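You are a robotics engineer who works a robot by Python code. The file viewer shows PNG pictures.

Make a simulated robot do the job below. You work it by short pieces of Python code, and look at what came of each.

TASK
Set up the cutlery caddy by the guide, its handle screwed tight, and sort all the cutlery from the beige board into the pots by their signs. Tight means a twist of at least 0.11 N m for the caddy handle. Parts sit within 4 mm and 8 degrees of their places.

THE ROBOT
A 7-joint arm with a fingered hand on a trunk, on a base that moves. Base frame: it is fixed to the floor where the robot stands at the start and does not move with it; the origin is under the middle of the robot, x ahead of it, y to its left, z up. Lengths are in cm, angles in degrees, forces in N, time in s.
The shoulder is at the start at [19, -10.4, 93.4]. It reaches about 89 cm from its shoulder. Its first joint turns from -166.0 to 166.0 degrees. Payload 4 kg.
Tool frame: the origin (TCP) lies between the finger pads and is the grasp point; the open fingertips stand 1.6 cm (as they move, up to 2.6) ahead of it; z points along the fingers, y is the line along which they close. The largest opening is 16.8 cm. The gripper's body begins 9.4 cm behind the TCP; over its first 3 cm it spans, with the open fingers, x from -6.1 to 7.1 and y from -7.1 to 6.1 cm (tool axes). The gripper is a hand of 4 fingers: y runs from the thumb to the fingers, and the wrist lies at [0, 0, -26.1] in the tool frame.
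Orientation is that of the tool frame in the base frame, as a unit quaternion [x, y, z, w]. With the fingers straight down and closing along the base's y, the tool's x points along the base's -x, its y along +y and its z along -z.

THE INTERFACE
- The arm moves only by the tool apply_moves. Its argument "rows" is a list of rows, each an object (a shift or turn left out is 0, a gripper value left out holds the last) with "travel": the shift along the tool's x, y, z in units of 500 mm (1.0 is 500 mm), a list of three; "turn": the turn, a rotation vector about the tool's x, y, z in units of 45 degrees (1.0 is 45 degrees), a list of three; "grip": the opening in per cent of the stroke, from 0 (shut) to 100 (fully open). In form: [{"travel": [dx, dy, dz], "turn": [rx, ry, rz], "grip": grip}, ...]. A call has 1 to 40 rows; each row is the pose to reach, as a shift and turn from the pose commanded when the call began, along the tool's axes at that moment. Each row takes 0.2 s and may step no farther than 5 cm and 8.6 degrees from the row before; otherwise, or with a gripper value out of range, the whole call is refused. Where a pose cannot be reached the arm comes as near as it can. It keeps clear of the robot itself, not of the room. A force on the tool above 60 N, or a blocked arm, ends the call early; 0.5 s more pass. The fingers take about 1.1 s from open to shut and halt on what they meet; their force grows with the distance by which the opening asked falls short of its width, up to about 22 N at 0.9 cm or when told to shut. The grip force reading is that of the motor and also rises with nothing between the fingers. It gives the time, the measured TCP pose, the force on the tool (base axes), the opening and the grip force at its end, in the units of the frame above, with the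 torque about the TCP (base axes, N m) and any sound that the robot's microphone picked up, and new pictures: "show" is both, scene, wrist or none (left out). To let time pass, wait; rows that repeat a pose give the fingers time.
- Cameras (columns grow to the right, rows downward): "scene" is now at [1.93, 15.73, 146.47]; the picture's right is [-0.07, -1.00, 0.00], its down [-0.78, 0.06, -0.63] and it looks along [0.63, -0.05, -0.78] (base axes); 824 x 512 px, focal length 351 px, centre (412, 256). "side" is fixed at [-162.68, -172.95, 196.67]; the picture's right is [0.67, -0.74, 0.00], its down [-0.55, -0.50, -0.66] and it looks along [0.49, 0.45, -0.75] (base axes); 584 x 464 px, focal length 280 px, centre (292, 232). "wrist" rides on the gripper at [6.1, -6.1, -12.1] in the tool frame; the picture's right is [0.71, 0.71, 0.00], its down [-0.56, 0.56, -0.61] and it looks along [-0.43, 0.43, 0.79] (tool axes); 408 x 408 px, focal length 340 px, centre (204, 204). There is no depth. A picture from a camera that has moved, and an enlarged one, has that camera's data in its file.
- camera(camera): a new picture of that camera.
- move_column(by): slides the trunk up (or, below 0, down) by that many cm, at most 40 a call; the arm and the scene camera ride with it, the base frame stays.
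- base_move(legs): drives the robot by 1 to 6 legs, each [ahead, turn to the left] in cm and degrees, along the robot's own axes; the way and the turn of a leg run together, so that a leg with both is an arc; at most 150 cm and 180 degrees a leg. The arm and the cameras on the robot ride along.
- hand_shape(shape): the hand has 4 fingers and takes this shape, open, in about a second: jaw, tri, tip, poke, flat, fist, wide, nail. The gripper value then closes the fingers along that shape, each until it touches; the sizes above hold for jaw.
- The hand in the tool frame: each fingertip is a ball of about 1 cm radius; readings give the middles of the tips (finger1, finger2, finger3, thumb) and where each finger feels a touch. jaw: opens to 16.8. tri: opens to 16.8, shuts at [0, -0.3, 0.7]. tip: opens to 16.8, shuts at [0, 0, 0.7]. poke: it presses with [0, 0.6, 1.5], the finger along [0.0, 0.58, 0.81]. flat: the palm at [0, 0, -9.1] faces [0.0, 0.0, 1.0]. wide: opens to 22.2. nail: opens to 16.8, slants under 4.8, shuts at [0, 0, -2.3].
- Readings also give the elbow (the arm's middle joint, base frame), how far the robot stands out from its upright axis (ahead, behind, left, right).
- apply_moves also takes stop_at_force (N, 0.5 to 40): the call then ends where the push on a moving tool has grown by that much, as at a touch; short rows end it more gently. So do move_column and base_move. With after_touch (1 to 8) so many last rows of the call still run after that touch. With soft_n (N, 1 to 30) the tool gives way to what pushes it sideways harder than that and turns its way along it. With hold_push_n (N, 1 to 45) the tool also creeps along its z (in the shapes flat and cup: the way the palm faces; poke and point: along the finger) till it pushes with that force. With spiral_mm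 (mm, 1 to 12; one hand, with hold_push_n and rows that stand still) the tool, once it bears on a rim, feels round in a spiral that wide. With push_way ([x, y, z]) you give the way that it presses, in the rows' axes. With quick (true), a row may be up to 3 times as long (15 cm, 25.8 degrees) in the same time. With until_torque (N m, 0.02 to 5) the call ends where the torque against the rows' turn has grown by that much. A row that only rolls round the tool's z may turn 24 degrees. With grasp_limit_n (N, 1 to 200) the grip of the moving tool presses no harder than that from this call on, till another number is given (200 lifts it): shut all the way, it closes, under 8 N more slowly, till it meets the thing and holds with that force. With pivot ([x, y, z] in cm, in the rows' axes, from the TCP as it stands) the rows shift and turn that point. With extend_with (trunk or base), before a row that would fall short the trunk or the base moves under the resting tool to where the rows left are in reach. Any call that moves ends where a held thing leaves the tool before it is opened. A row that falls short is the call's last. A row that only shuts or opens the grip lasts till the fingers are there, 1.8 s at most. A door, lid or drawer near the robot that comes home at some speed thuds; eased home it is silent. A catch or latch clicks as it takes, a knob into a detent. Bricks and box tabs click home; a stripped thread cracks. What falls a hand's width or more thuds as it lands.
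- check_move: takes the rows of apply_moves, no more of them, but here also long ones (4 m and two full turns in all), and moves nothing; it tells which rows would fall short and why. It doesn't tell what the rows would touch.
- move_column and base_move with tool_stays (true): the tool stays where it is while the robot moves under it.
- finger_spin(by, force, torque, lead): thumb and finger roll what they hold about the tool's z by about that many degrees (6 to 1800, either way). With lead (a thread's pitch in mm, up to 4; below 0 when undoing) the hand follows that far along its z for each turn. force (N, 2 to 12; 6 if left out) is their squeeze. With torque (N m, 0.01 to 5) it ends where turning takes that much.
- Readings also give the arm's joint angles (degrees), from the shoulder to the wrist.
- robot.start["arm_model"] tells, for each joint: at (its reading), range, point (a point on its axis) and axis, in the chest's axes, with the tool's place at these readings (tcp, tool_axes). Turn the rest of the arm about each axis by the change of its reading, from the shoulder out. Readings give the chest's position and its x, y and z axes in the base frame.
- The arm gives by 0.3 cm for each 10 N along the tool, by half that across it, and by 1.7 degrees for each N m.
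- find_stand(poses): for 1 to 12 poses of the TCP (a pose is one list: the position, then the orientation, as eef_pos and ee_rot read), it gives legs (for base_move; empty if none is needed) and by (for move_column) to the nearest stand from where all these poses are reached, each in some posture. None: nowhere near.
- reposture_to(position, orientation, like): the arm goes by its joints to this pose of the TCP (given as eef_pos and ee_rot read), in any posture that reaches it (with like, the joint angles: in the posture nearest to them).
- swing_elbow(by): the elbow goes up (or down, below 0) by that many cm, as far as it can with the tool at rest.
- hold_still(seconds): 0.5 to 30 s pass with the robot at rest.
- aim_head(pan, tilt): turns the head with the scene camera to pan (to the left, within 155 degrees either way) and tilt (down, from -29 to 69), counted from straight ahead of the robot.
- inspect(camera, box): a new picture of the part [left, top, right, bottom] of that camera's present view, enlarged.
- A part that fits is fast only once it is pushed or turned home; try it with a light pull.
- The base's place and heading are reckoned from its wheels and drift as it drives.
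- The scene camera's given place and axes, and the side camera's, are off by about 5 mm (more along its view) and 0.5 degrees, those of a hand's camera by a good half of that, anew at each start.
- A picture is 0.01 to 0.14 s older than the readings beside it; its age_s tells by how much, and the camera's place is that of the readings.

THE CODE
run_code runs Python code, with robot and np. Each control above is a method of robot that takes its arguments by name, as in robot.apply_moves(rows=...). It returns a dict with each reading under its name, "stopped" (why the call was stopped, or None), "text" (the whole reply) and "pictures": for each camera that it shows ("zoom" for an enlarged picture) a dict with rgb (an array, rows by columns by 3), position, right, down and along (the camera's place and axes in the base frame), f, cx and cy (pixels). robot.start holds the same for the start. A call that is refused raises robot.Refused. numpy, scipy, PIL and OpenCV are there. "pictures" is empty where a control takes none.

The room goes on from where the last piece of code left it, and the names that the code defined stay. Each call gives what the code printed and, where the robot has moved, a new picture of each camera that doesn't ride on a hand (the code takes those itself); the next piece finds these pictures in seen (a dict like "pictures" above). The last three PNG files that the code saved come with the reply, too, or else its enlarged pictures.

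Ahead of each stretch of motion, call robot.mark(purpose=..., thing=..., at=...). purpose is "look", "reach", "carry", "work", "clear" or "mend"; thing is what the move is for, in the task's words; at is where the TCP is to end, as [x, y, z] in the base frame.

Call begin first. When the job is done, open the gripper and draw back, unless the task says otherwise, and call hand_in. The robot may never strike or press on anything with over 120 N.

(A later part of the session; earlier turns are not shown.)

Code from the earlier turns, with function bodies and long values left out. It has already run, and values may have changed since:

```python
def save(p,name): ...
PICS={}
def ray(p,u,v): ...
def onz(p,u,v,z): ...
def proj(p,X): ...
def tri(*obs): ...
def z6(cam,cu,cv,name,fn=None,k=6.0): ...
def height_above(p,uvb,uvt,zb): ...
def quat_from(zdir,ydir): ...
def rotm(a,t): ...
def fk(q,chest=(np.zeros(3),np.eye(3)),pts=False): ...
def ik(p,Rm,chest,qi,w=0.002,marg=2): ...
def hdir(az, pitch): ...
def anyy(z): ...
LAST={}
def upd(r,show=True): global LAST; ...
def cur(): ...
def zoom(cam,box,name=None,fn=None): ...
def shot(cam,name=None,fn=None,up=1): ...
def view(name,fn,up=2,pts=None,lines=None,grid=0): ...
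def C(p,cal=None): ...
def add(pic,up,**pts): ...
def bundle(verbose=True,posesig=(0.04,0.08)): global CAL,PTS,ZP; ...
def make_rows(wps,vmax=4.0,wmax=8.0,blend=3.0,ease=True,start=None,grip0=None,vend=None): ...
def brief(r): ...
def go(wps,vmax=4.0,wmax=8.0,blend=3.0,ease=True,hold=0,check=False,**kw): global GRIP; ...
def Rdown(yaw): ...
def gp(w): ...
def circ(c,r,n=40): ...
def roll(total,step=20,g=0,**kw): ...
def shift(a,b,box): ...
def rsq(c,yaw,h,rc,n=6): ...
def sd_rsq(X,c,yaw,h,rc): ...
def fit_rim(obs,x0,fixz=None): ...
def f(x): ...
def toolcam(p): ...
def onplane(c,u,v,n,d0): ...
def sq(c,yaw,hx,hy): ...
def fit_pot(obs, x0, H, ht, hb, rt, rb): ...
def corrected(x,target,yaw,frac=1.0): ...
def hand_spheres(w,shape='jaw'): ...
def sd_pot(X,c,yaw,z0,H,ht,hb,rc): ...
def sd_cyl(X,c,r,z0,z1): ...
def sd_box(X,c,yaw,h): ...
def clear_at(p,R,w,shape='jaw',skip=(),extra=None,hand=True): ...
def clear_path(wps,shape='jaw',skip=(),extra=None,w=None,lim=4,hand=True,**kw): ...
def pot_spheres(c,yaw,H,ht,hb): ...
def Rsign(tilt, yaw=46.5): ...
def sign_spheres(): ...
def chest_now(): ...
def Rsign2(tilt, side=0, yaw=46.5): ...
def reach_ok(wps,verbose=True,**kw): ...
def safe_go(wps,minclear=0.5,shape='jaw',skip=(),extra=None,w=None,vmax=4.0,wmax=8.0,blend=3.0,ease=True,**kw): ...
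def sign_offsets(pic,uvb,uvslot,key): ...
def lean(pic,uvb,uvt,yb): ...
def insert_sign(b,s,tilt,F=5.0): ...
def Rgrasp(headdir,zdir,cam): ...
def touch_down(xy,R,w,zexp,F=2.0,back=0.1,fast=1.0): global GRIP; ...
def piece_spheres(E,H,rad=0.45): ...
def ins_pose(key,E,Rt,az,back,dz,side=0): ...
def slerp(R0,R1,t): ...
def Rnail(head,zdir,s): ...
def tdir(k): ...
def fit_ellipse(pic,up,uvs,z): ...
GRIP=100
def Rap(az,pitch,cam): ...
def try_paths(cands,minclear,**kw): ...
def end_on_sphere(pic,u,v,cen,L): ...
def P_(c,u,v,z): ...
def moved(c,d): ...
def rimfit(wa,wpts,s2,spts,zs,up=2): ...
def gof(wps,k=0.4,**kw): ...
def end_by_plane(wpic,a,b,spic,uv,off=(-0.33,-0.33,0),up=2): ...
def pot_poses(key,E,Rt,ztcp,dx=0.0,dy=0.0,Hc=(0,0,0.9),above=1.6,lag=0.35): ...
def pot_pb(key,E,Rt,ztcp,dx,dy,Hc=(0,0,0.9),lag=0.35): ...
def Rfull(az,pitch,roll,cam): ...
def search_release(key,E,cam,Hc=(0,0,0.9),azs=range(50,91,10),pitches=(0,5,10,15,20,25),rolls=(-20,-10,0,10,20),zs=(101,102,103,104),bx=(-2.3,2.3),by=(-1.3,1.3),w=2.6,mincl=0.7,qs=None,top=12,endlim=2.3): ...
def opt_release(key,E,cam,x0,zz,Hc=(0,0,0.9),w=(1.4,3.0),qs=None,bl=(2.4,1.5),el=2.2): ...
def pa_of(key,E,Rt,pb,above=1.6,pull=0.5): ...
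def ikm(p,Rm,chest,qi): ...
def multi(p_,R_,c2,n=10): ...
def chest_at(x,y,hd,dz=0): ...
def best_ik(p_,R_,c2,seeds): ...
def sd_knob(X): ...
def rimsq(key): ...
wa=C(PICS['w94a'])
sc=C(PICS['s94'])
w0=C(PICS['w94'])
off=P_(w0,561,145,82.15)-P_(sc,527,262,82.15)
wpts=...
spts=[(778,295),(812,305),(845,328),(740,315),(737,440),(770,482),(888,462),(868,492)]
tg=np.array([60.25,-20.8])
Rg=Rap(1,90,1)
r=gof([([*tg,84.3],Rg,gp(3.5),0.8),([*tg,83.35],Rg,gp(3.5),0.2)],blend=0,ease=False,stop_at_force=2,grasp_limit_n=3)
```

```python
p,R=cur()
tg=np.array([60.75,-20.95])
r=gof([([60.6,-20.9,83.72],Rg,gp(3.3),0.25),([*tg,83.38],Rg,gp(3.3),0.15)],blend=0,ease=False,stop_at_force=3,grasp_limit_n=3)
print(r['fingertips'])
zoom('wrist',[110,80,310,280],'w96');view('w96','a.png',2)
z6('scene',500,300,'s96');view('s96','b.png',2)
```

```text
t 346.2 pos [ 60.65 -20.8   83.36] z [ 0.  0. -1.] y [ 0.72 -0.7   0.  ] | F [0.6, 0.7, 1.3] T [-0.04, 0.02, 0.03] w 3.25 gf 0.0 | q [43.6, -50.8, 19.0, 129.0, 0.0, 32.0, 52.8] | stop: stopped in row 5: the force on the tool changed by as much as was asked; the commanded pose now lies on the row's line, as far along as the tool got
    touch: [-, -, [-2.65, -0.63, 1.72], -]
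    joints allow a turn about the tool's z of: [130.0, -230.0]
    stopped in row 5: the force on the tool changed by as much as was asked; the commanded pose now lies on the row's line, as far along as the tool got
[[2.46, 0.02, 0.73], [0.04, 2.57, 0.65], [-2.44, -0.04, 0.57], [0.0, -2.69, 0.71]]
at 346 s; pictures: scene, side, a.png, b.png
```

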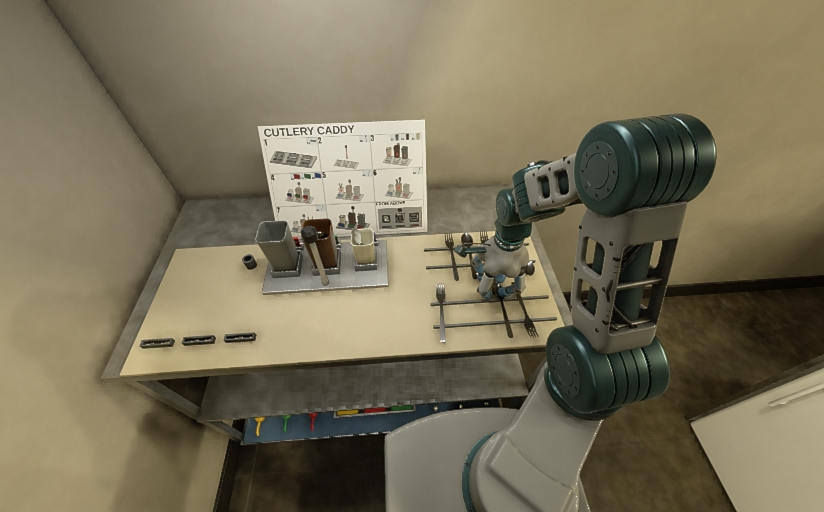

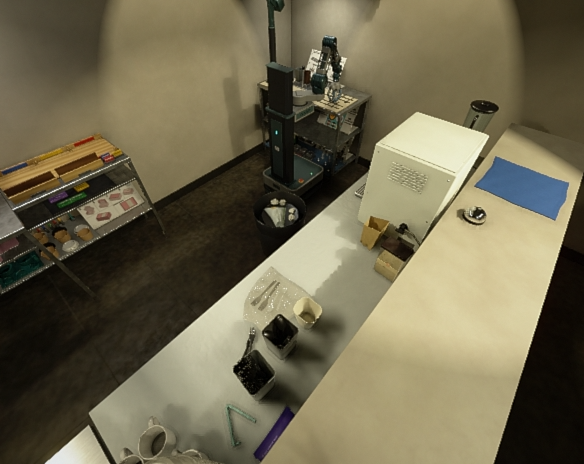

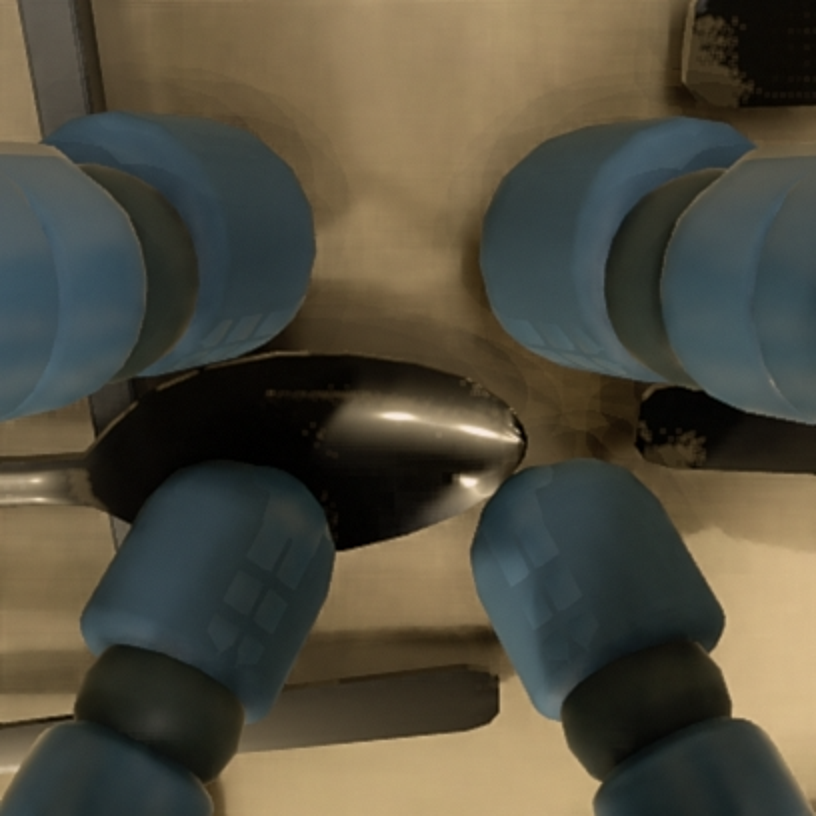

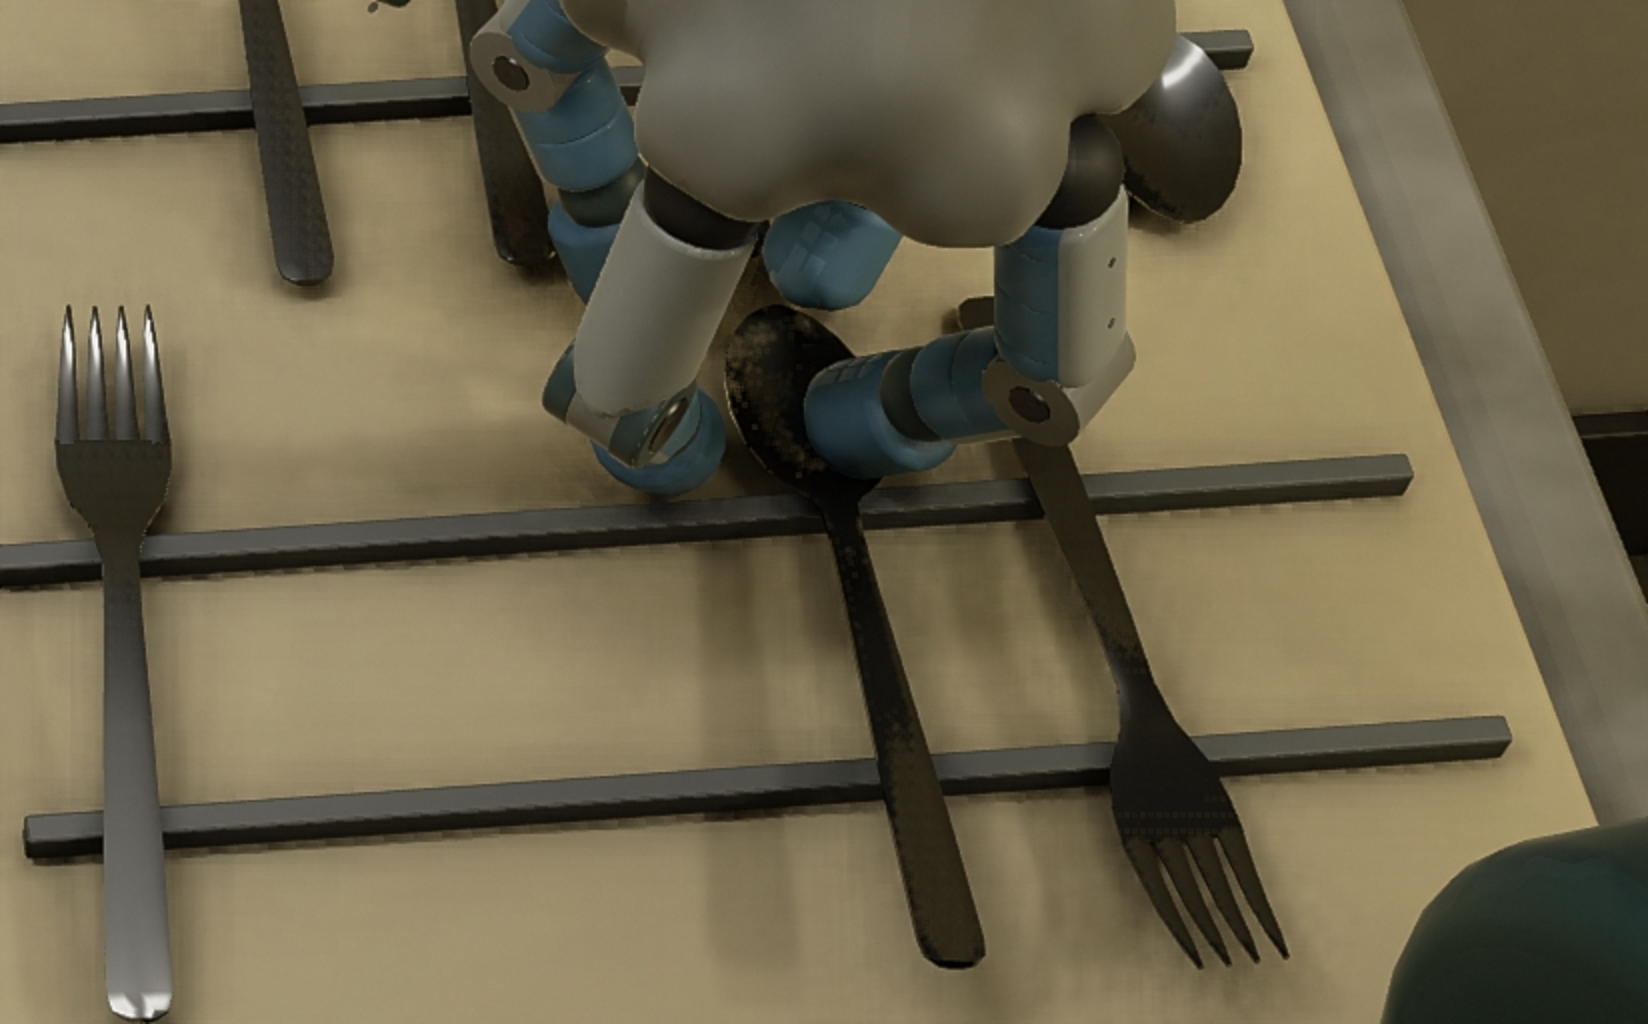

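```python
r=gof([([60.6,-21.6,83.40],Rg,gp(3.3),0.2)],blend=0,ease=False,stop_at_force=4,grasp_limit_n=3)
print(r['fingertips'])
zoom('wrist',[110,80,310,280],'w97');view('w97','a.png',2)
z6('scene',500,300,'s97');view('s97','b.png',2)
```

```text
t 347.7 pos [ 60.74 -21.6   83.43] z [ 0.  0. -1.] y [ 0.72 -0.7   0.  ] | F [2.2, 0.9, 3.1] T [-0.07, 0.03, 0.06] w 3.2 gf 0.1 | q [44.4, -50.4, 18.9, 128.9, 0.0, 32.1, 51.6] | stop: None
    touch: [-, -, [-2.49, -0.61, 1.71], -]
    joints allow a turn about the tool's z of: [130.0, -220.0]
[[2.46, 0.02, 0.73], [0.04, 2.57, 0.65], [-2.44, -0.04, 0.57], [0.0, -2.69, 0.71]]
at 348 s; pictures: scene, side, a.png, b.png
```

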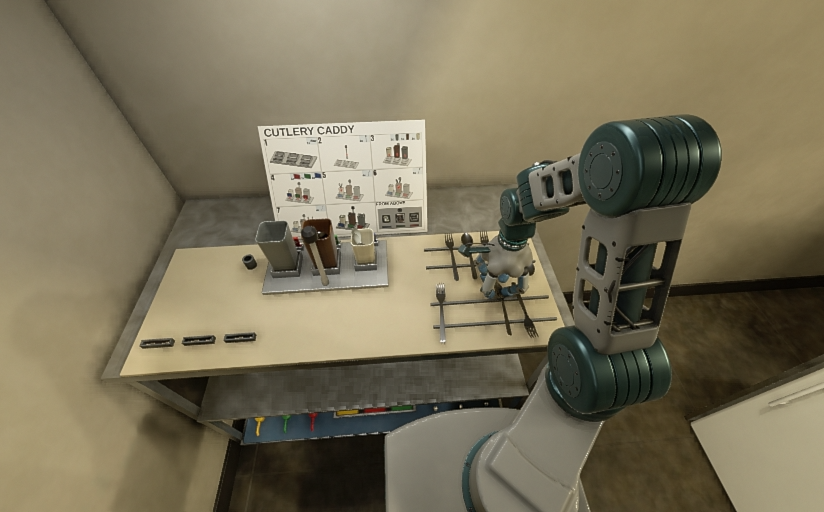

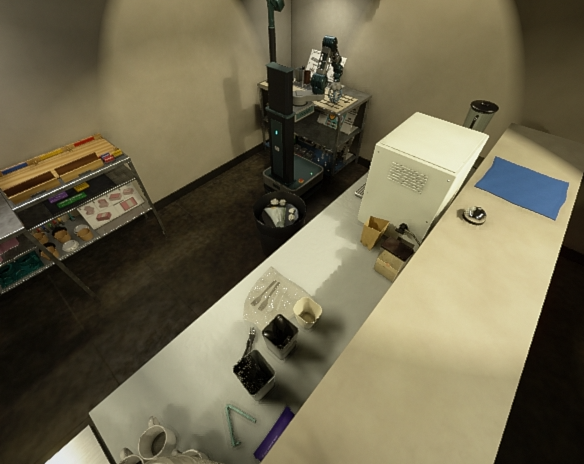

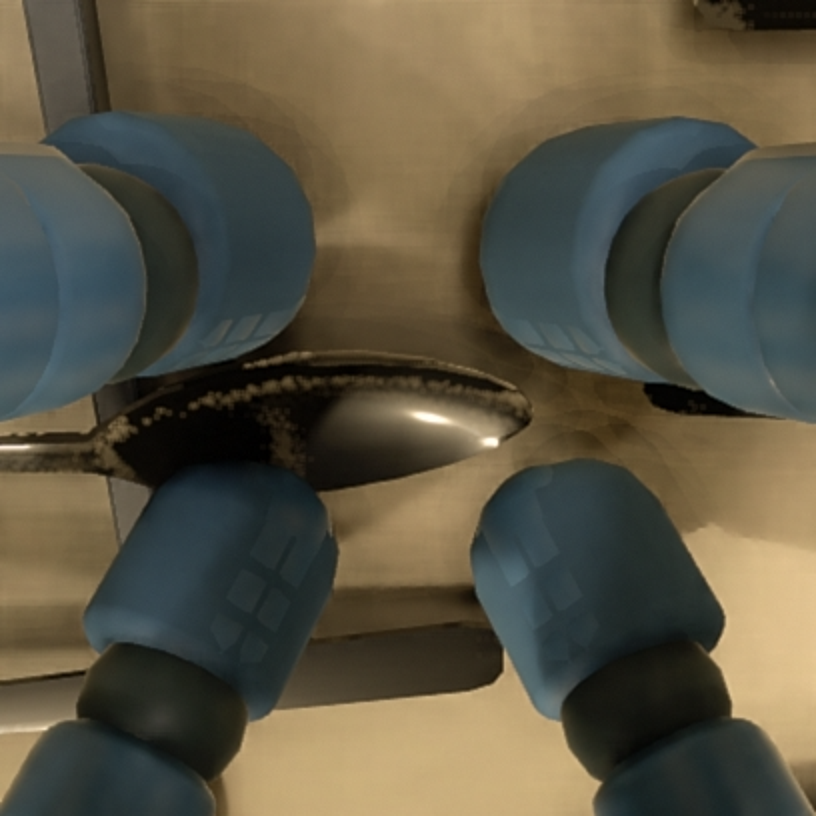

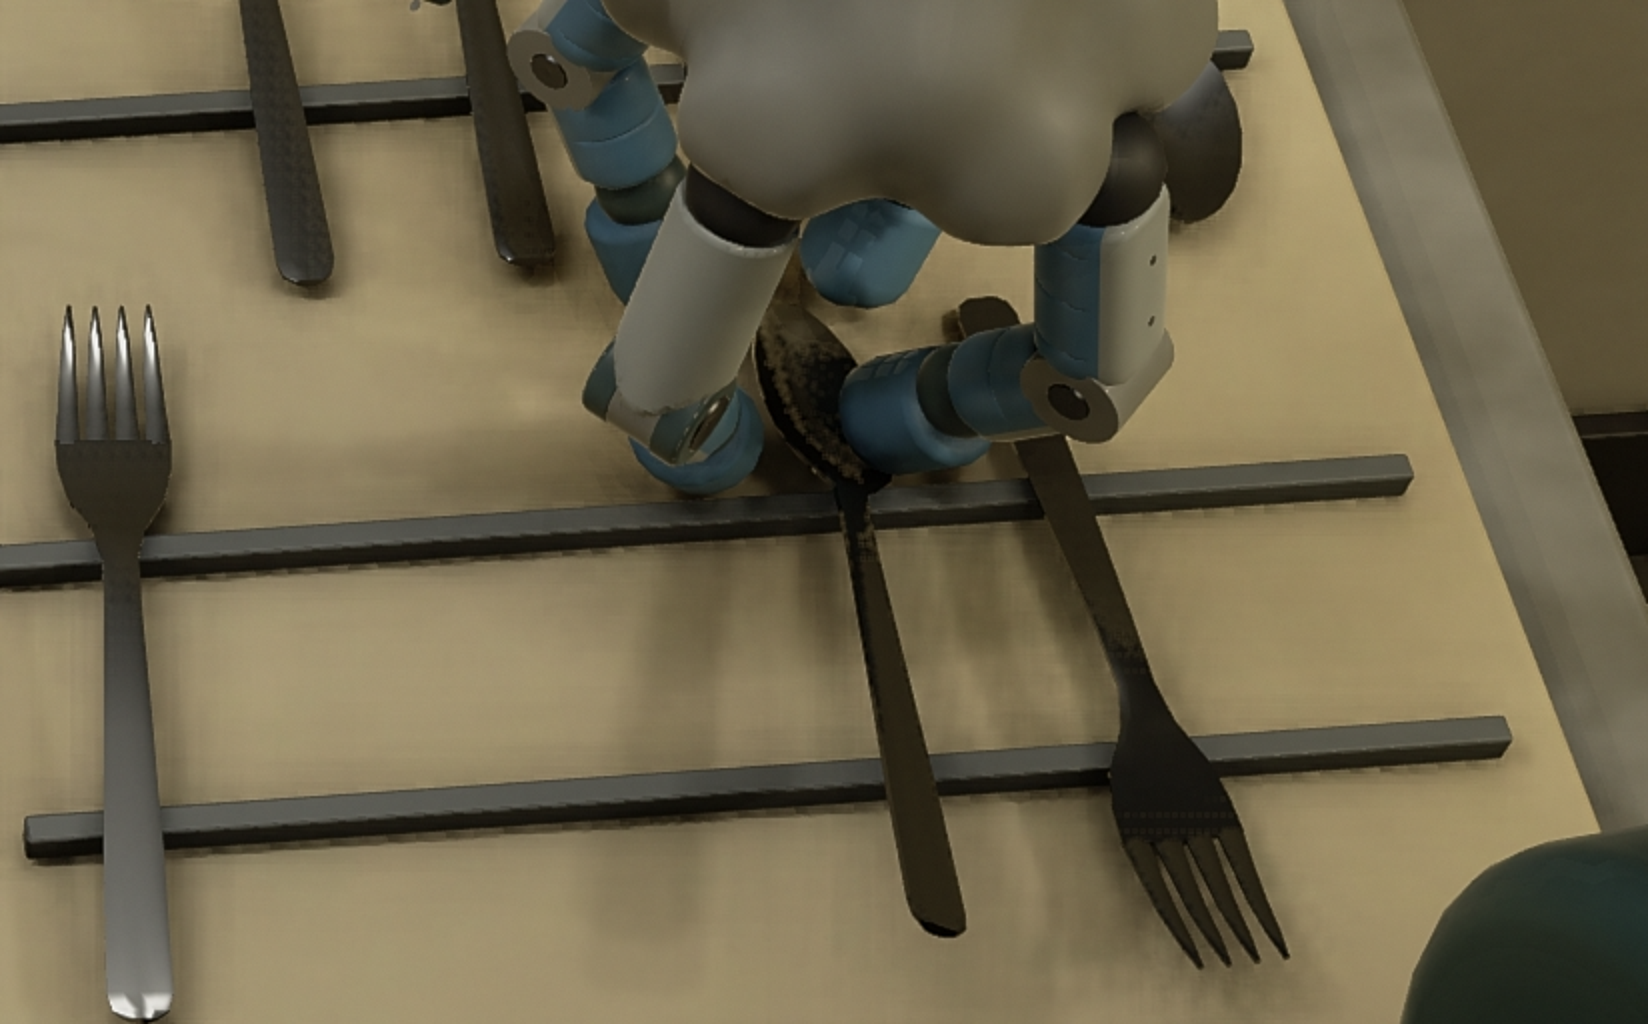

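```python
def relrows(ds,g):
    R=cur()[1];return [dict(travel=(R.inv().apply(d)/50).tolist(),grip=g) for d in ds]
def run(rows,**kw):
    global GRIP
    r=robot.apply_moves(rows=rows,**kw);upd(r,False);GRIP=rows[-1]['grip'];brief(r);print(r['fingertips']);return r
ds=[[-0.05*i,0,0.1*min(i,3)/3] for i in range(1,8)]
r=run(relrows(ds+[ds[-1]]*2,0),grasp_limit_n=4)
zoom('wrist',[110,80,310,280],'w98');view('w98','a.png',2)
z6('scene',500,300,'s98');view('s98','b.png',2)
```

```text
t 349.9 pos [ 60.41 -21.58  83.76] z [ 0. -0. -1.] y [ 0.72 -0.7   0.  ] | F [2.3, 2.0, 3.1] T [-0.07, -0.02, -0.02] w 1.62 gf 3.6 | q [44.5, -50.7, 18.2, 129.7, 0.0, 32.0, 51.8] | stop: None
    mean force: [2.22, 0.59, 1.95]
    touch: [[0.57, 0.01, 0.98], -, [-0.72, -0.24, 1.4], [-0.37, -1.3, 0.53]]
    joints allow a turn about the tool's z of: [130.0, -220.0]
[[1.26, -0.07, 0.58], [-0.05, 1.46, 0.51], [-0.7, 0.02, 0.6], [0.05, -1.85, 0.6]]
at 350 s; pictures: scene, side, a.png, b.png
```

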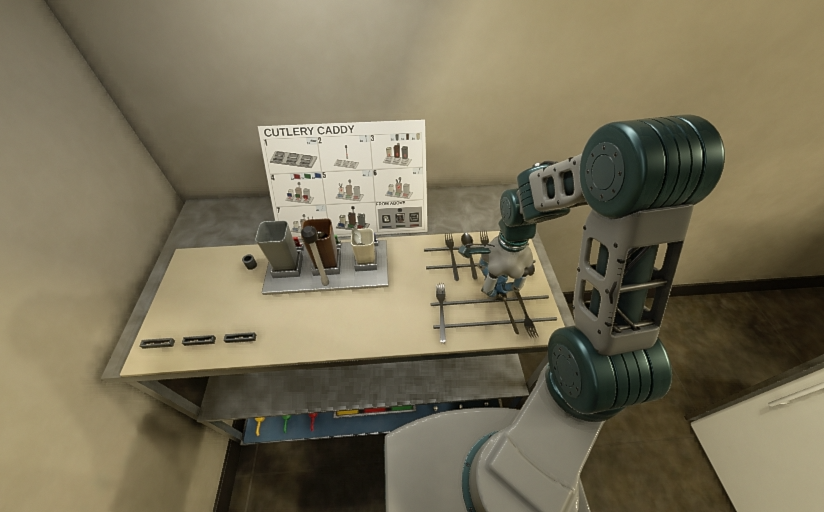

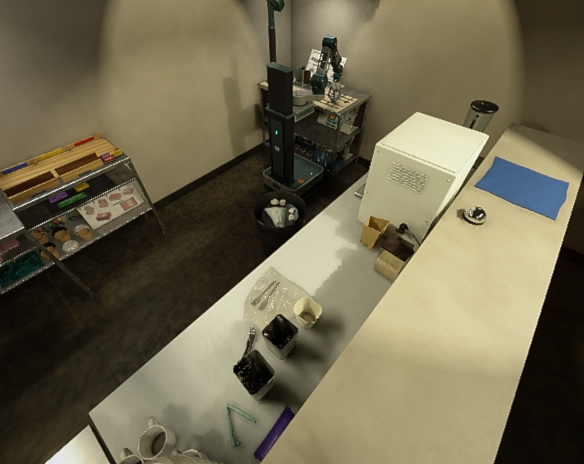

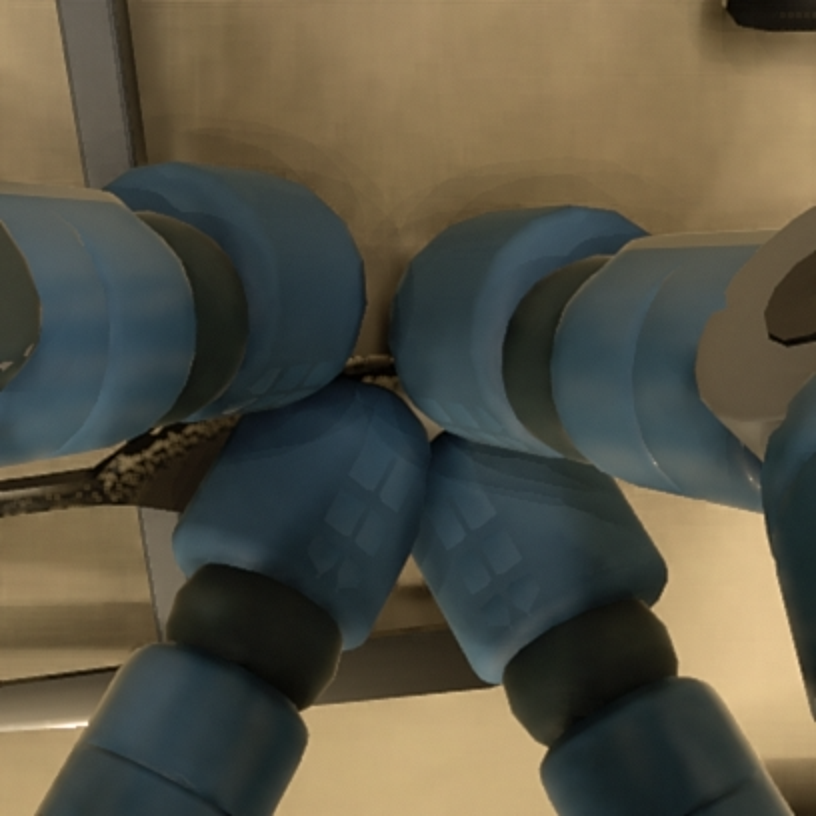

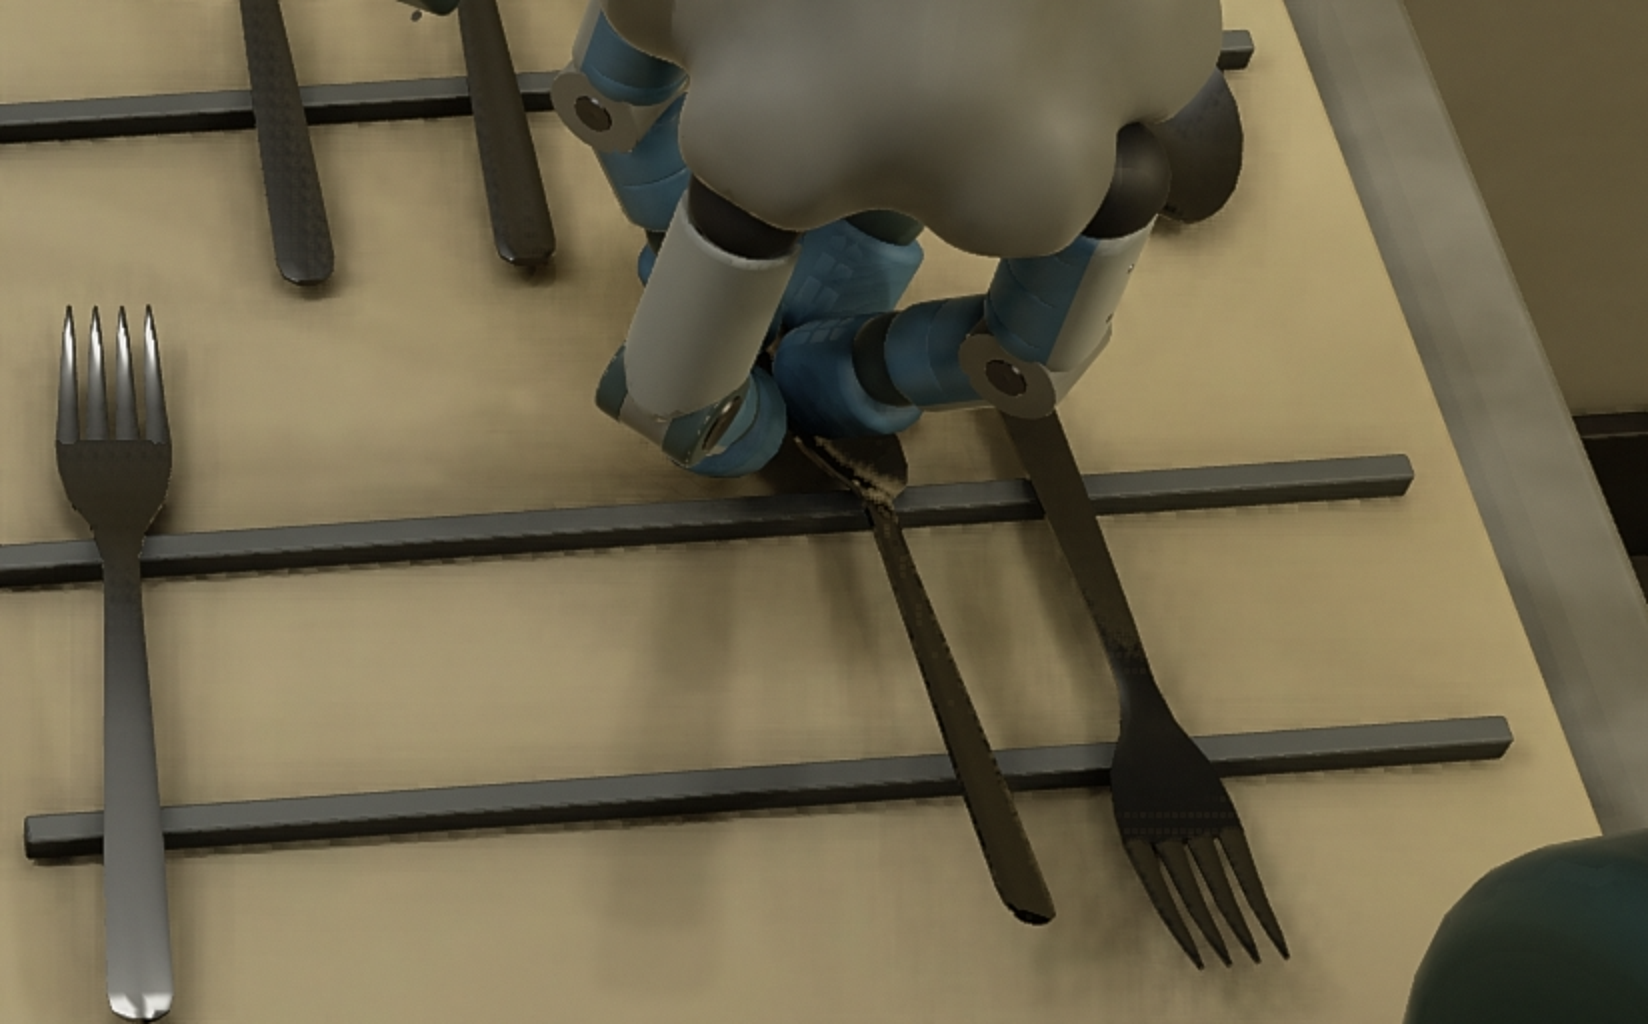

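```python
r=run(relrows([[0,0,0.05],[0,0,0.1],[0,0,0.15]],0),grasp_limit_n=10)
t=LAST.get('touch');print(t)
p,R=cur()
if sum(x_ is not None and not isinstance(x_,str) for x_ in t)>=3:
    robot.mark(purpose='carry',thing='spoon',at=[70.5,21.5,101.5])
    r=go([(p+[0,0,0.7],Rg,0,0.35),(p+[0,0.5,2.4],Rg,0,0.8)],blend=1);print(r['fingertips'])
shot('wrist','w99','a.png',2)
z6('scene',500,300,'s99');view('s99','b.png',2)
```

```text
t 350.9 pos [ 60.37 -21.62  83.9 ] z [ 0.  0. -1.] y [ 0.72 -0.7   0.  ] | F [4.0, 1.0, 3.5] T [-0.09, -0.06, -0.03] w 1.57 gf 9.6 | q [44.4, -50.7, 17.9, 129.7, 0.1, 32.2, 51.8] | stop: None
    touch: [[0.44, 0.07, 0.73], -, [-0.75, -0.27, 1.37], [-0.53, -1.18, 0.51]]
    joints allow a turn about the tool's z of: [130.0, -220.0]
[[1.04, -0.02, 0.64], [-0.04, 1.23, 0.38], [-0.98, 0.03, 0.58], [0.02, -1.71, 0.48]]
[[0.44, 0.07, 0.73], None, [-0.75, -0.27, 1.37], [-0.53, -1.18, 0.51]]
t 352.2 pos [ 60.37 -21.45  84.52] z [ 0. -0. -1.] y [ 0.72 -0.69  0.  ] | F [-0.3, -0.7, -0.4] T [0.02, 0.0, -0.02] w 0.49 gf 0.1 | q [44.3, -50.6, 16.6, 129.8, 0.2, 33.5, 51.3] | stop: stopped in row 5: the held thing left the tool; the commanded pose is now the measured one
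    joints allow a turn about the tool's z of: [130.0, -220.0]
    stopped in row 5: the held thing left the tool; the commanded pose is now the measured one
[[0.9, 0.0, 0.65], [0.04, 1.5, 0.78], [-0.87, -0.06, 0.74], [-0.03, -1.54, 0.74]]
at 352 s; pictures: scene, side, a.png, b.png
```

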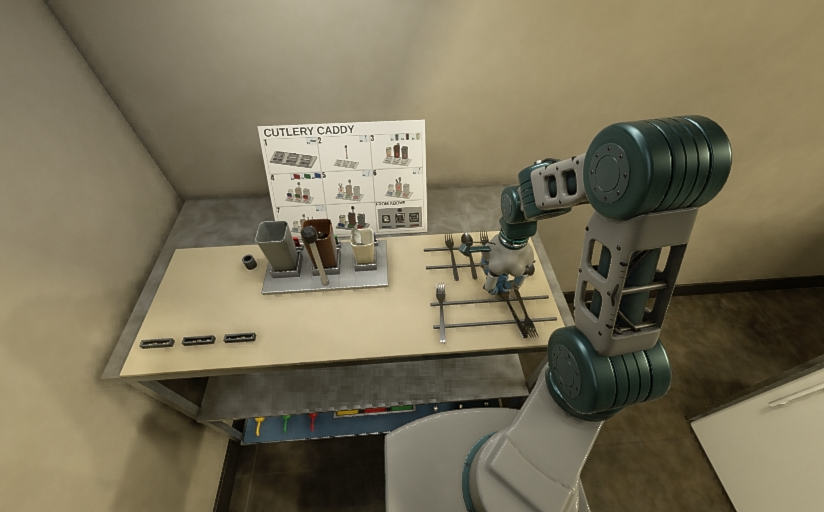

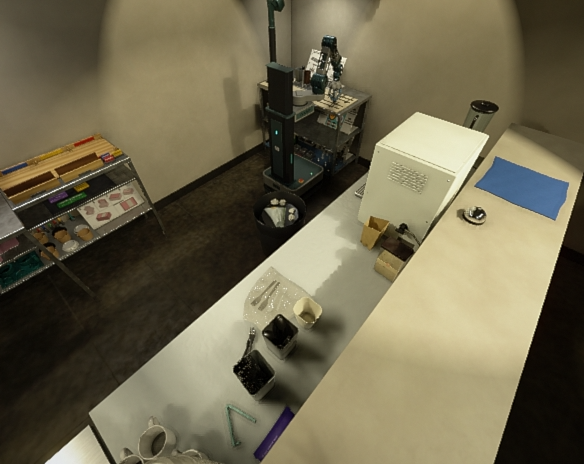

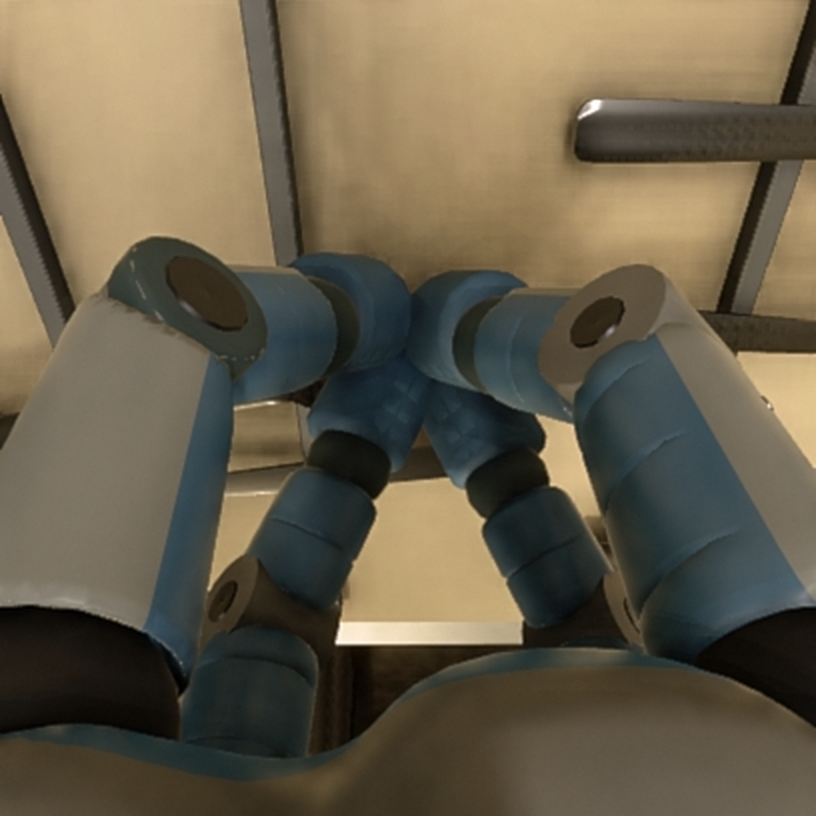

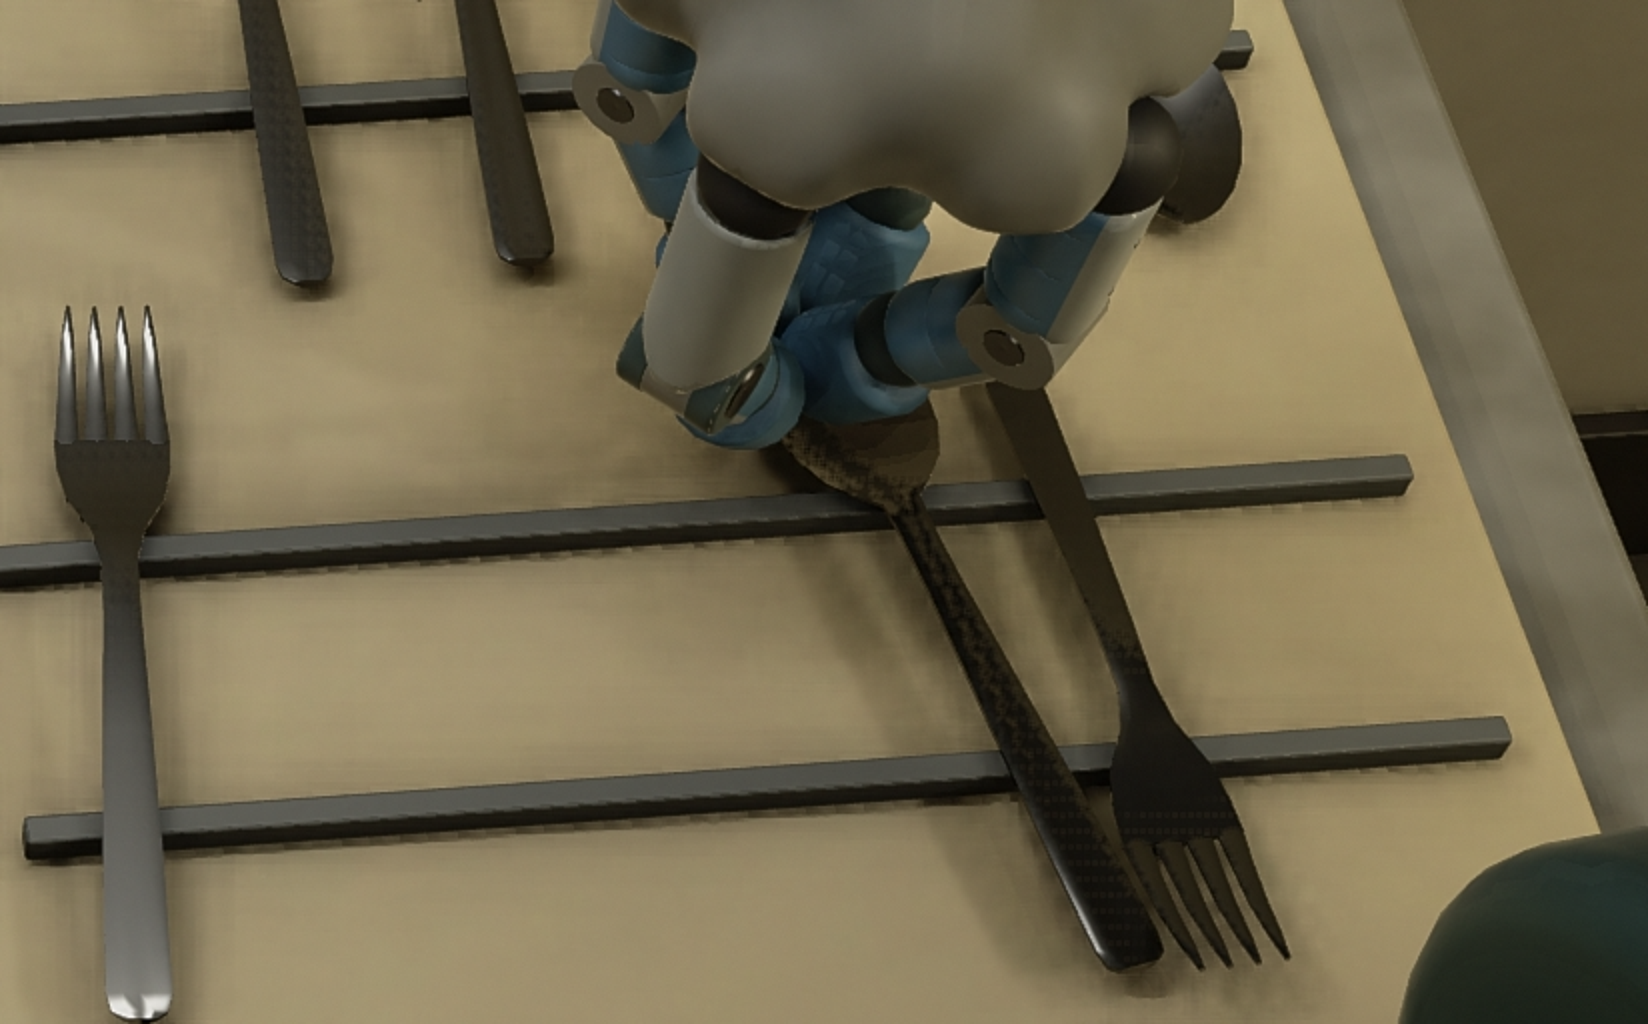

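```python
def trace(pic,u0,v0,v1,step=4,up=2,thr=0.62):
    """follow a dark handle up the picture; returns rows of (v,left,right) in 1x pixels"""
    g=PICS[pic]['rgb'].astype(float);g=g[...,0]-0.4*g[...,2];out=[];u=u0/up
    bg=np.median(g[int(min(v0,v1)/up):int(max(v0,v1)/up),max(0,int(u)-60):int(u)+60])
    for v in range(int(v0/up),int(v1/up),-step if v1<v0 else step):
        row=g[v];t=bg*thr*0.8;l=r_=int(round(u))
        if row[l]>t: continue
        while row[l]<t and l>u-60: l-=1
        while row[r_]<t and r_<u+60: r_+=1
        L=l+(row[l]-t)/(row[l]-row[l+1]+1e-6)+.5;Rr=r_-(row[r_]-t)/(row[r_]-row[r_-1]+1e-6)+.5
        if Rr-L<70: out.append((v+.5,L,Rr));u=(L+Rr)/2-0.25*step*(1 if v1<v0 else -1)
    return np.array(out)
def profile(old,new,off_old,off_new):
    (po,to),(pn,tn)=old,new;co,cn=moved(C(PICS[po]),off_old),moved(C(PICS[pn]),off_new);res=[]
    for v,L,Rr in tn:
        best=None
        for z_ in np.arange(81.4,83.4,0.01):
            X=onz(cn,(L+Rr)/2,v,z_);u2,v2=proj(co,X)
            if not to[:,0].min()<v2<to[:,0].max(): continue
            o=np.argsort(to[:,0]);d=abs(np.interp(v2,to[o,0],(to[o,1]+to[o,2])/2)-u2)
            if best is None or d<best[0]: best=(d,X)
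        if best and best[0]<0.5: res.append([*best[1],np.linalg.norm(onz(cn,L,v,best[1][2])-onz(cn,Rr,v,best[1][2]))])
    return np.array(res)
cf,cn2=C(PICS['s3far']),C(PICS['s93f'])
offo=P_(cn2,57,658,81.95)-P_(cf,110,607,81.95);print(offo)
for nm,uo,un in[('spoon E',(735,745),(645,785)),('fork F',(948,740),(862,778))]:
    to=trace('s3far',uo[0],uo[1],290,3);tn=trace('s93f',un[0],un[1],335,8)
    pr=profile(('s3far',to),('s93f',tn),offo,np.zeros(3));print(nm);print(np.round(pr[:,[0,2,3]],2).tolist())
print('rails',P_(cn2,500,635,81.95),P_(cn2,480,420,81.95))
```

```text
[0.38 0.25 0.  ]
spoon E
[[64.15, 81.97, 1.16], [64.56, 81.98, 1.19], [64.92, 82.05, 1.18], [65.35, 82.03, 1.18], [65.76, 82.05, 1.15], [66.15, 82.08, 1.15], [66.56, 82.11, 1.13], [66.95, 82.15, 1.09], [67.52, 81.95, 0.95], [67.91, 82.01, 2.36], [68.14, 82.3, 1.35], [68.65, 82.18, 0.96], [69.05, 82.23, 0.92], [69.46, 82.28, 0.89], [69.87, 82.31, 0.85], [70.33, 82.3, 0.81], [70.76, 82.32, 0.79], [71.16, 82.38, 0.75], [71.61, 82.39, 0.72], [72.07, 82.38, 0.68], [72.51, 82.4, 0.67], [72.97, 82.4, 0.65], [73.86, 82.48, 1.61], [74.5, 82.28, 2.61]]
fork F
Traceback (most recent call last):
  File "code174", line 29, in <module>
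    pr=profile(('s3far',to),('s93f',tn),offo,np.zeros(3));print(nm);print(np.round(pr[:,[0,2,3]],2).tolist())
                                                                                   ~~^^^^^^^^^^^
IndexError: too many indices for array: array is 1-dimensional, but 2 were indexed
at 352 s; pictures: none, as the robot has not moved
```

```python
to=trace('s3far',948,740,300,3);tn=trace('s93f',860,778,345,8);print(len(to),len(tn));print(to[::8].round(1).tolist());print(tn[::3].round(1).tolist())
co_,cn_=moved(cf,offo),cn2
for nm,a,b in[('end',(955,760),(866,799)),('tine tip 1',(677,180),(708,224)),('tine tip 4',(748,179),(779,222)),('root L',(695,295),(711,340)),('root R',(794,292),(812,335)),('root m',(744,293),(760,335))]:
    print(nm,tri((co_,a[0]/2,a[1]/2),(cn_,b[0]/2,b[1]/2)))
view('s93f','a.png',2)
```

```text
68 2
[[370.5, 454.5, 488.8], [346.5, 449.0, 479.4], [322.5, 439.8, 469.4], [292.5, 413.5, 482.2], [268.5, 421.5, 445.5], [244.5, 413.7, 434.4], [220.5, 405.3, 423.4], [196.5, 393.5, 411.8], [160.5, 343.8, 403.7]]
[[317.5, 429.1, 463.5]]
end (array([ 63.83, -21.55,  81.64]), [0.02, 0.02])
tine tip 1 (array([ 79.23, -20.68,  82.8 ]), [0.01, 0.01])
tine tip 4 (array([ 79.23, -22.33,  82.78]), [0.01, 0.01])
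root L (array([ 76.34, -20.36,  82.07]), [0.03, 0.03])
root R (array([ 76.47, -22.72,  81.96]), [0.03, 0.03])
root m (array([ 76.39, -21.49,  82.09]), [0.01, 0.01])
at 352 s; pictures: a.png
```

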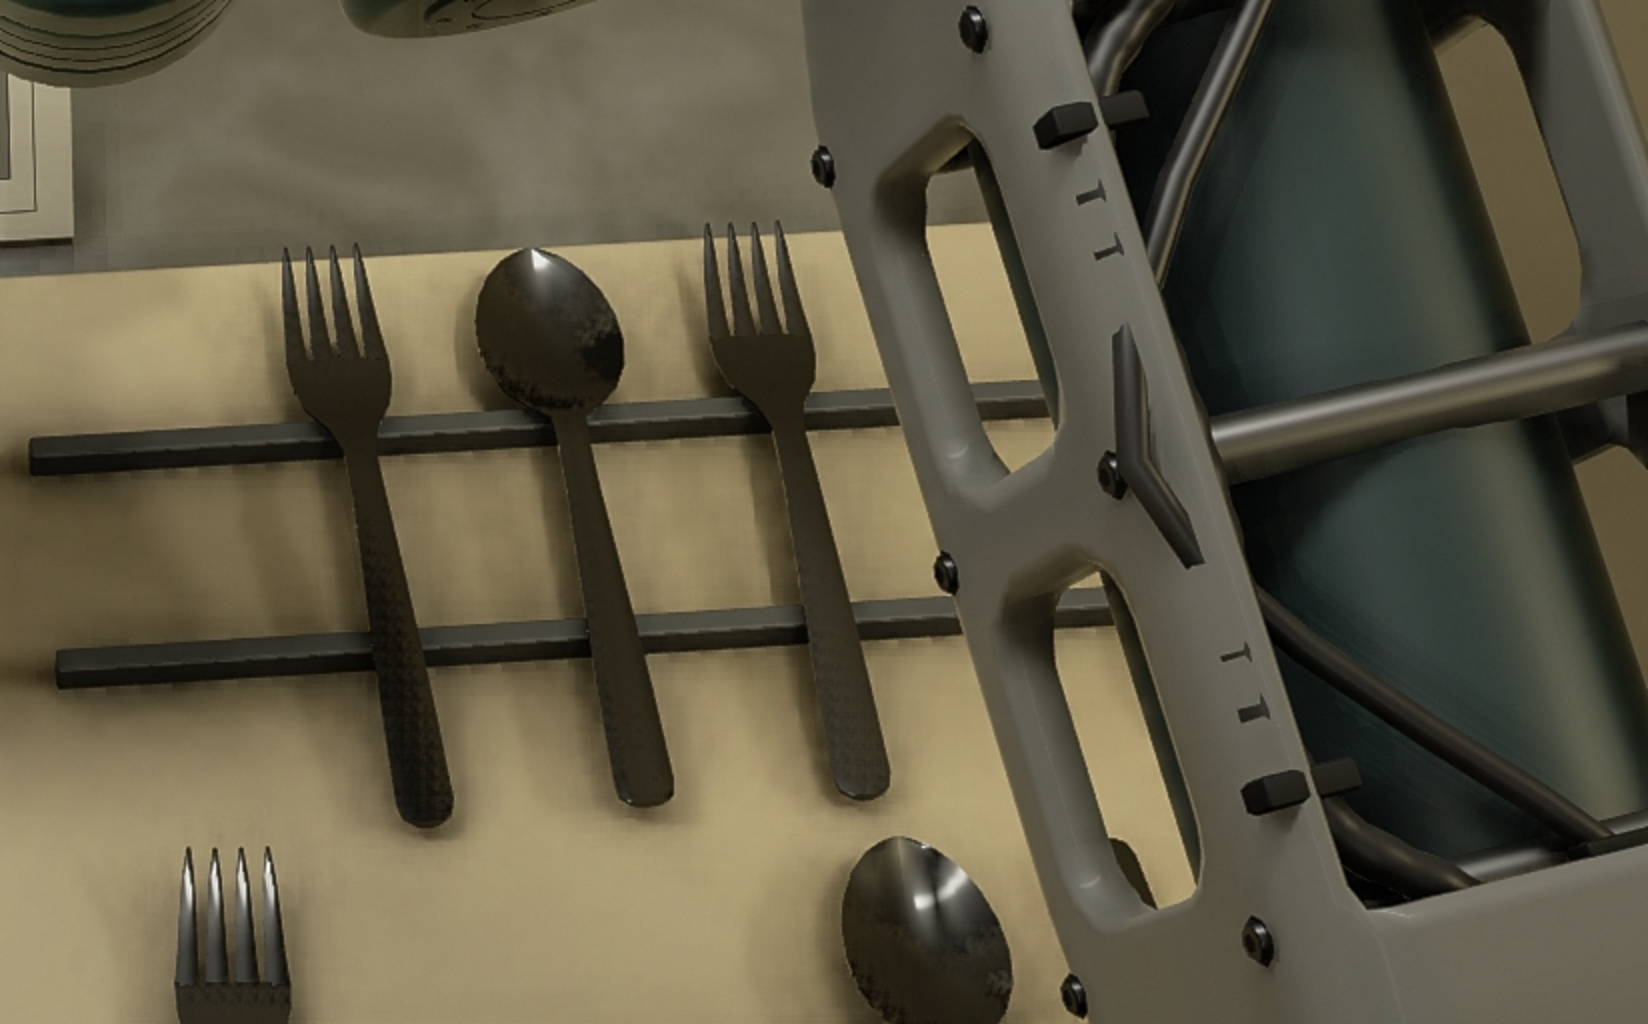

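```python
sc=moved(C(PICS['s99']),off)
a,b=P_(sc,1135,965,82.05),P_(sc,905,503,82.4);azC=np.degrees(np.arctan2(*(b-a)[1::-1]));print(a,b,azC)
mid=a+(b-a)*(54.65-a[0])/(b[0]-a[0]);print(mid)
p,R=cur();Rg=Rap(7,90,1)
robot.mark(purpose='mend',thing='spoon',at=[mid[0],mid[1],83.1])
r=gof([(p+[-0.8,-0.3,0.9],Rap(2,90,1),gp(1.0),1.0),([mid[0],mid[1]+0.1,85.3],Rg,gp(2.8),1.8)],blend=1,grasp_limit_n=3)
shot('wrist','w100','a.png',2)
zoom('wrist',[130,110,290,270],'w100a');view('w100a','c.png',2)
z6('scene',500,300,'s100');view('s100','b.png',2)
```

```text
[ 47.47 -25.56  82.05] [ 57.33 -23.36  82.4 ] 12.550000124049376
[ 54.65 -23.96  82.3 ]
t 353.9 pos [ 54.54 -24.02  85.28] z [ 0. -0. -1.] y [ 0.79 -0.61  0.  ] | F [-0.8, 0.4, -0.6] T [0.01, -0.01, 0.03] w 2.83 gf 0.1 | q [52.8, -58.8, 8.3, 139.2, 0.2, 32.3, 44.9] | stop: None
    joints allow a turn about the tool's z of: [130.0, -220.0]
at 354 s; pictures: scene, side, a.png, c.png, b.png
```

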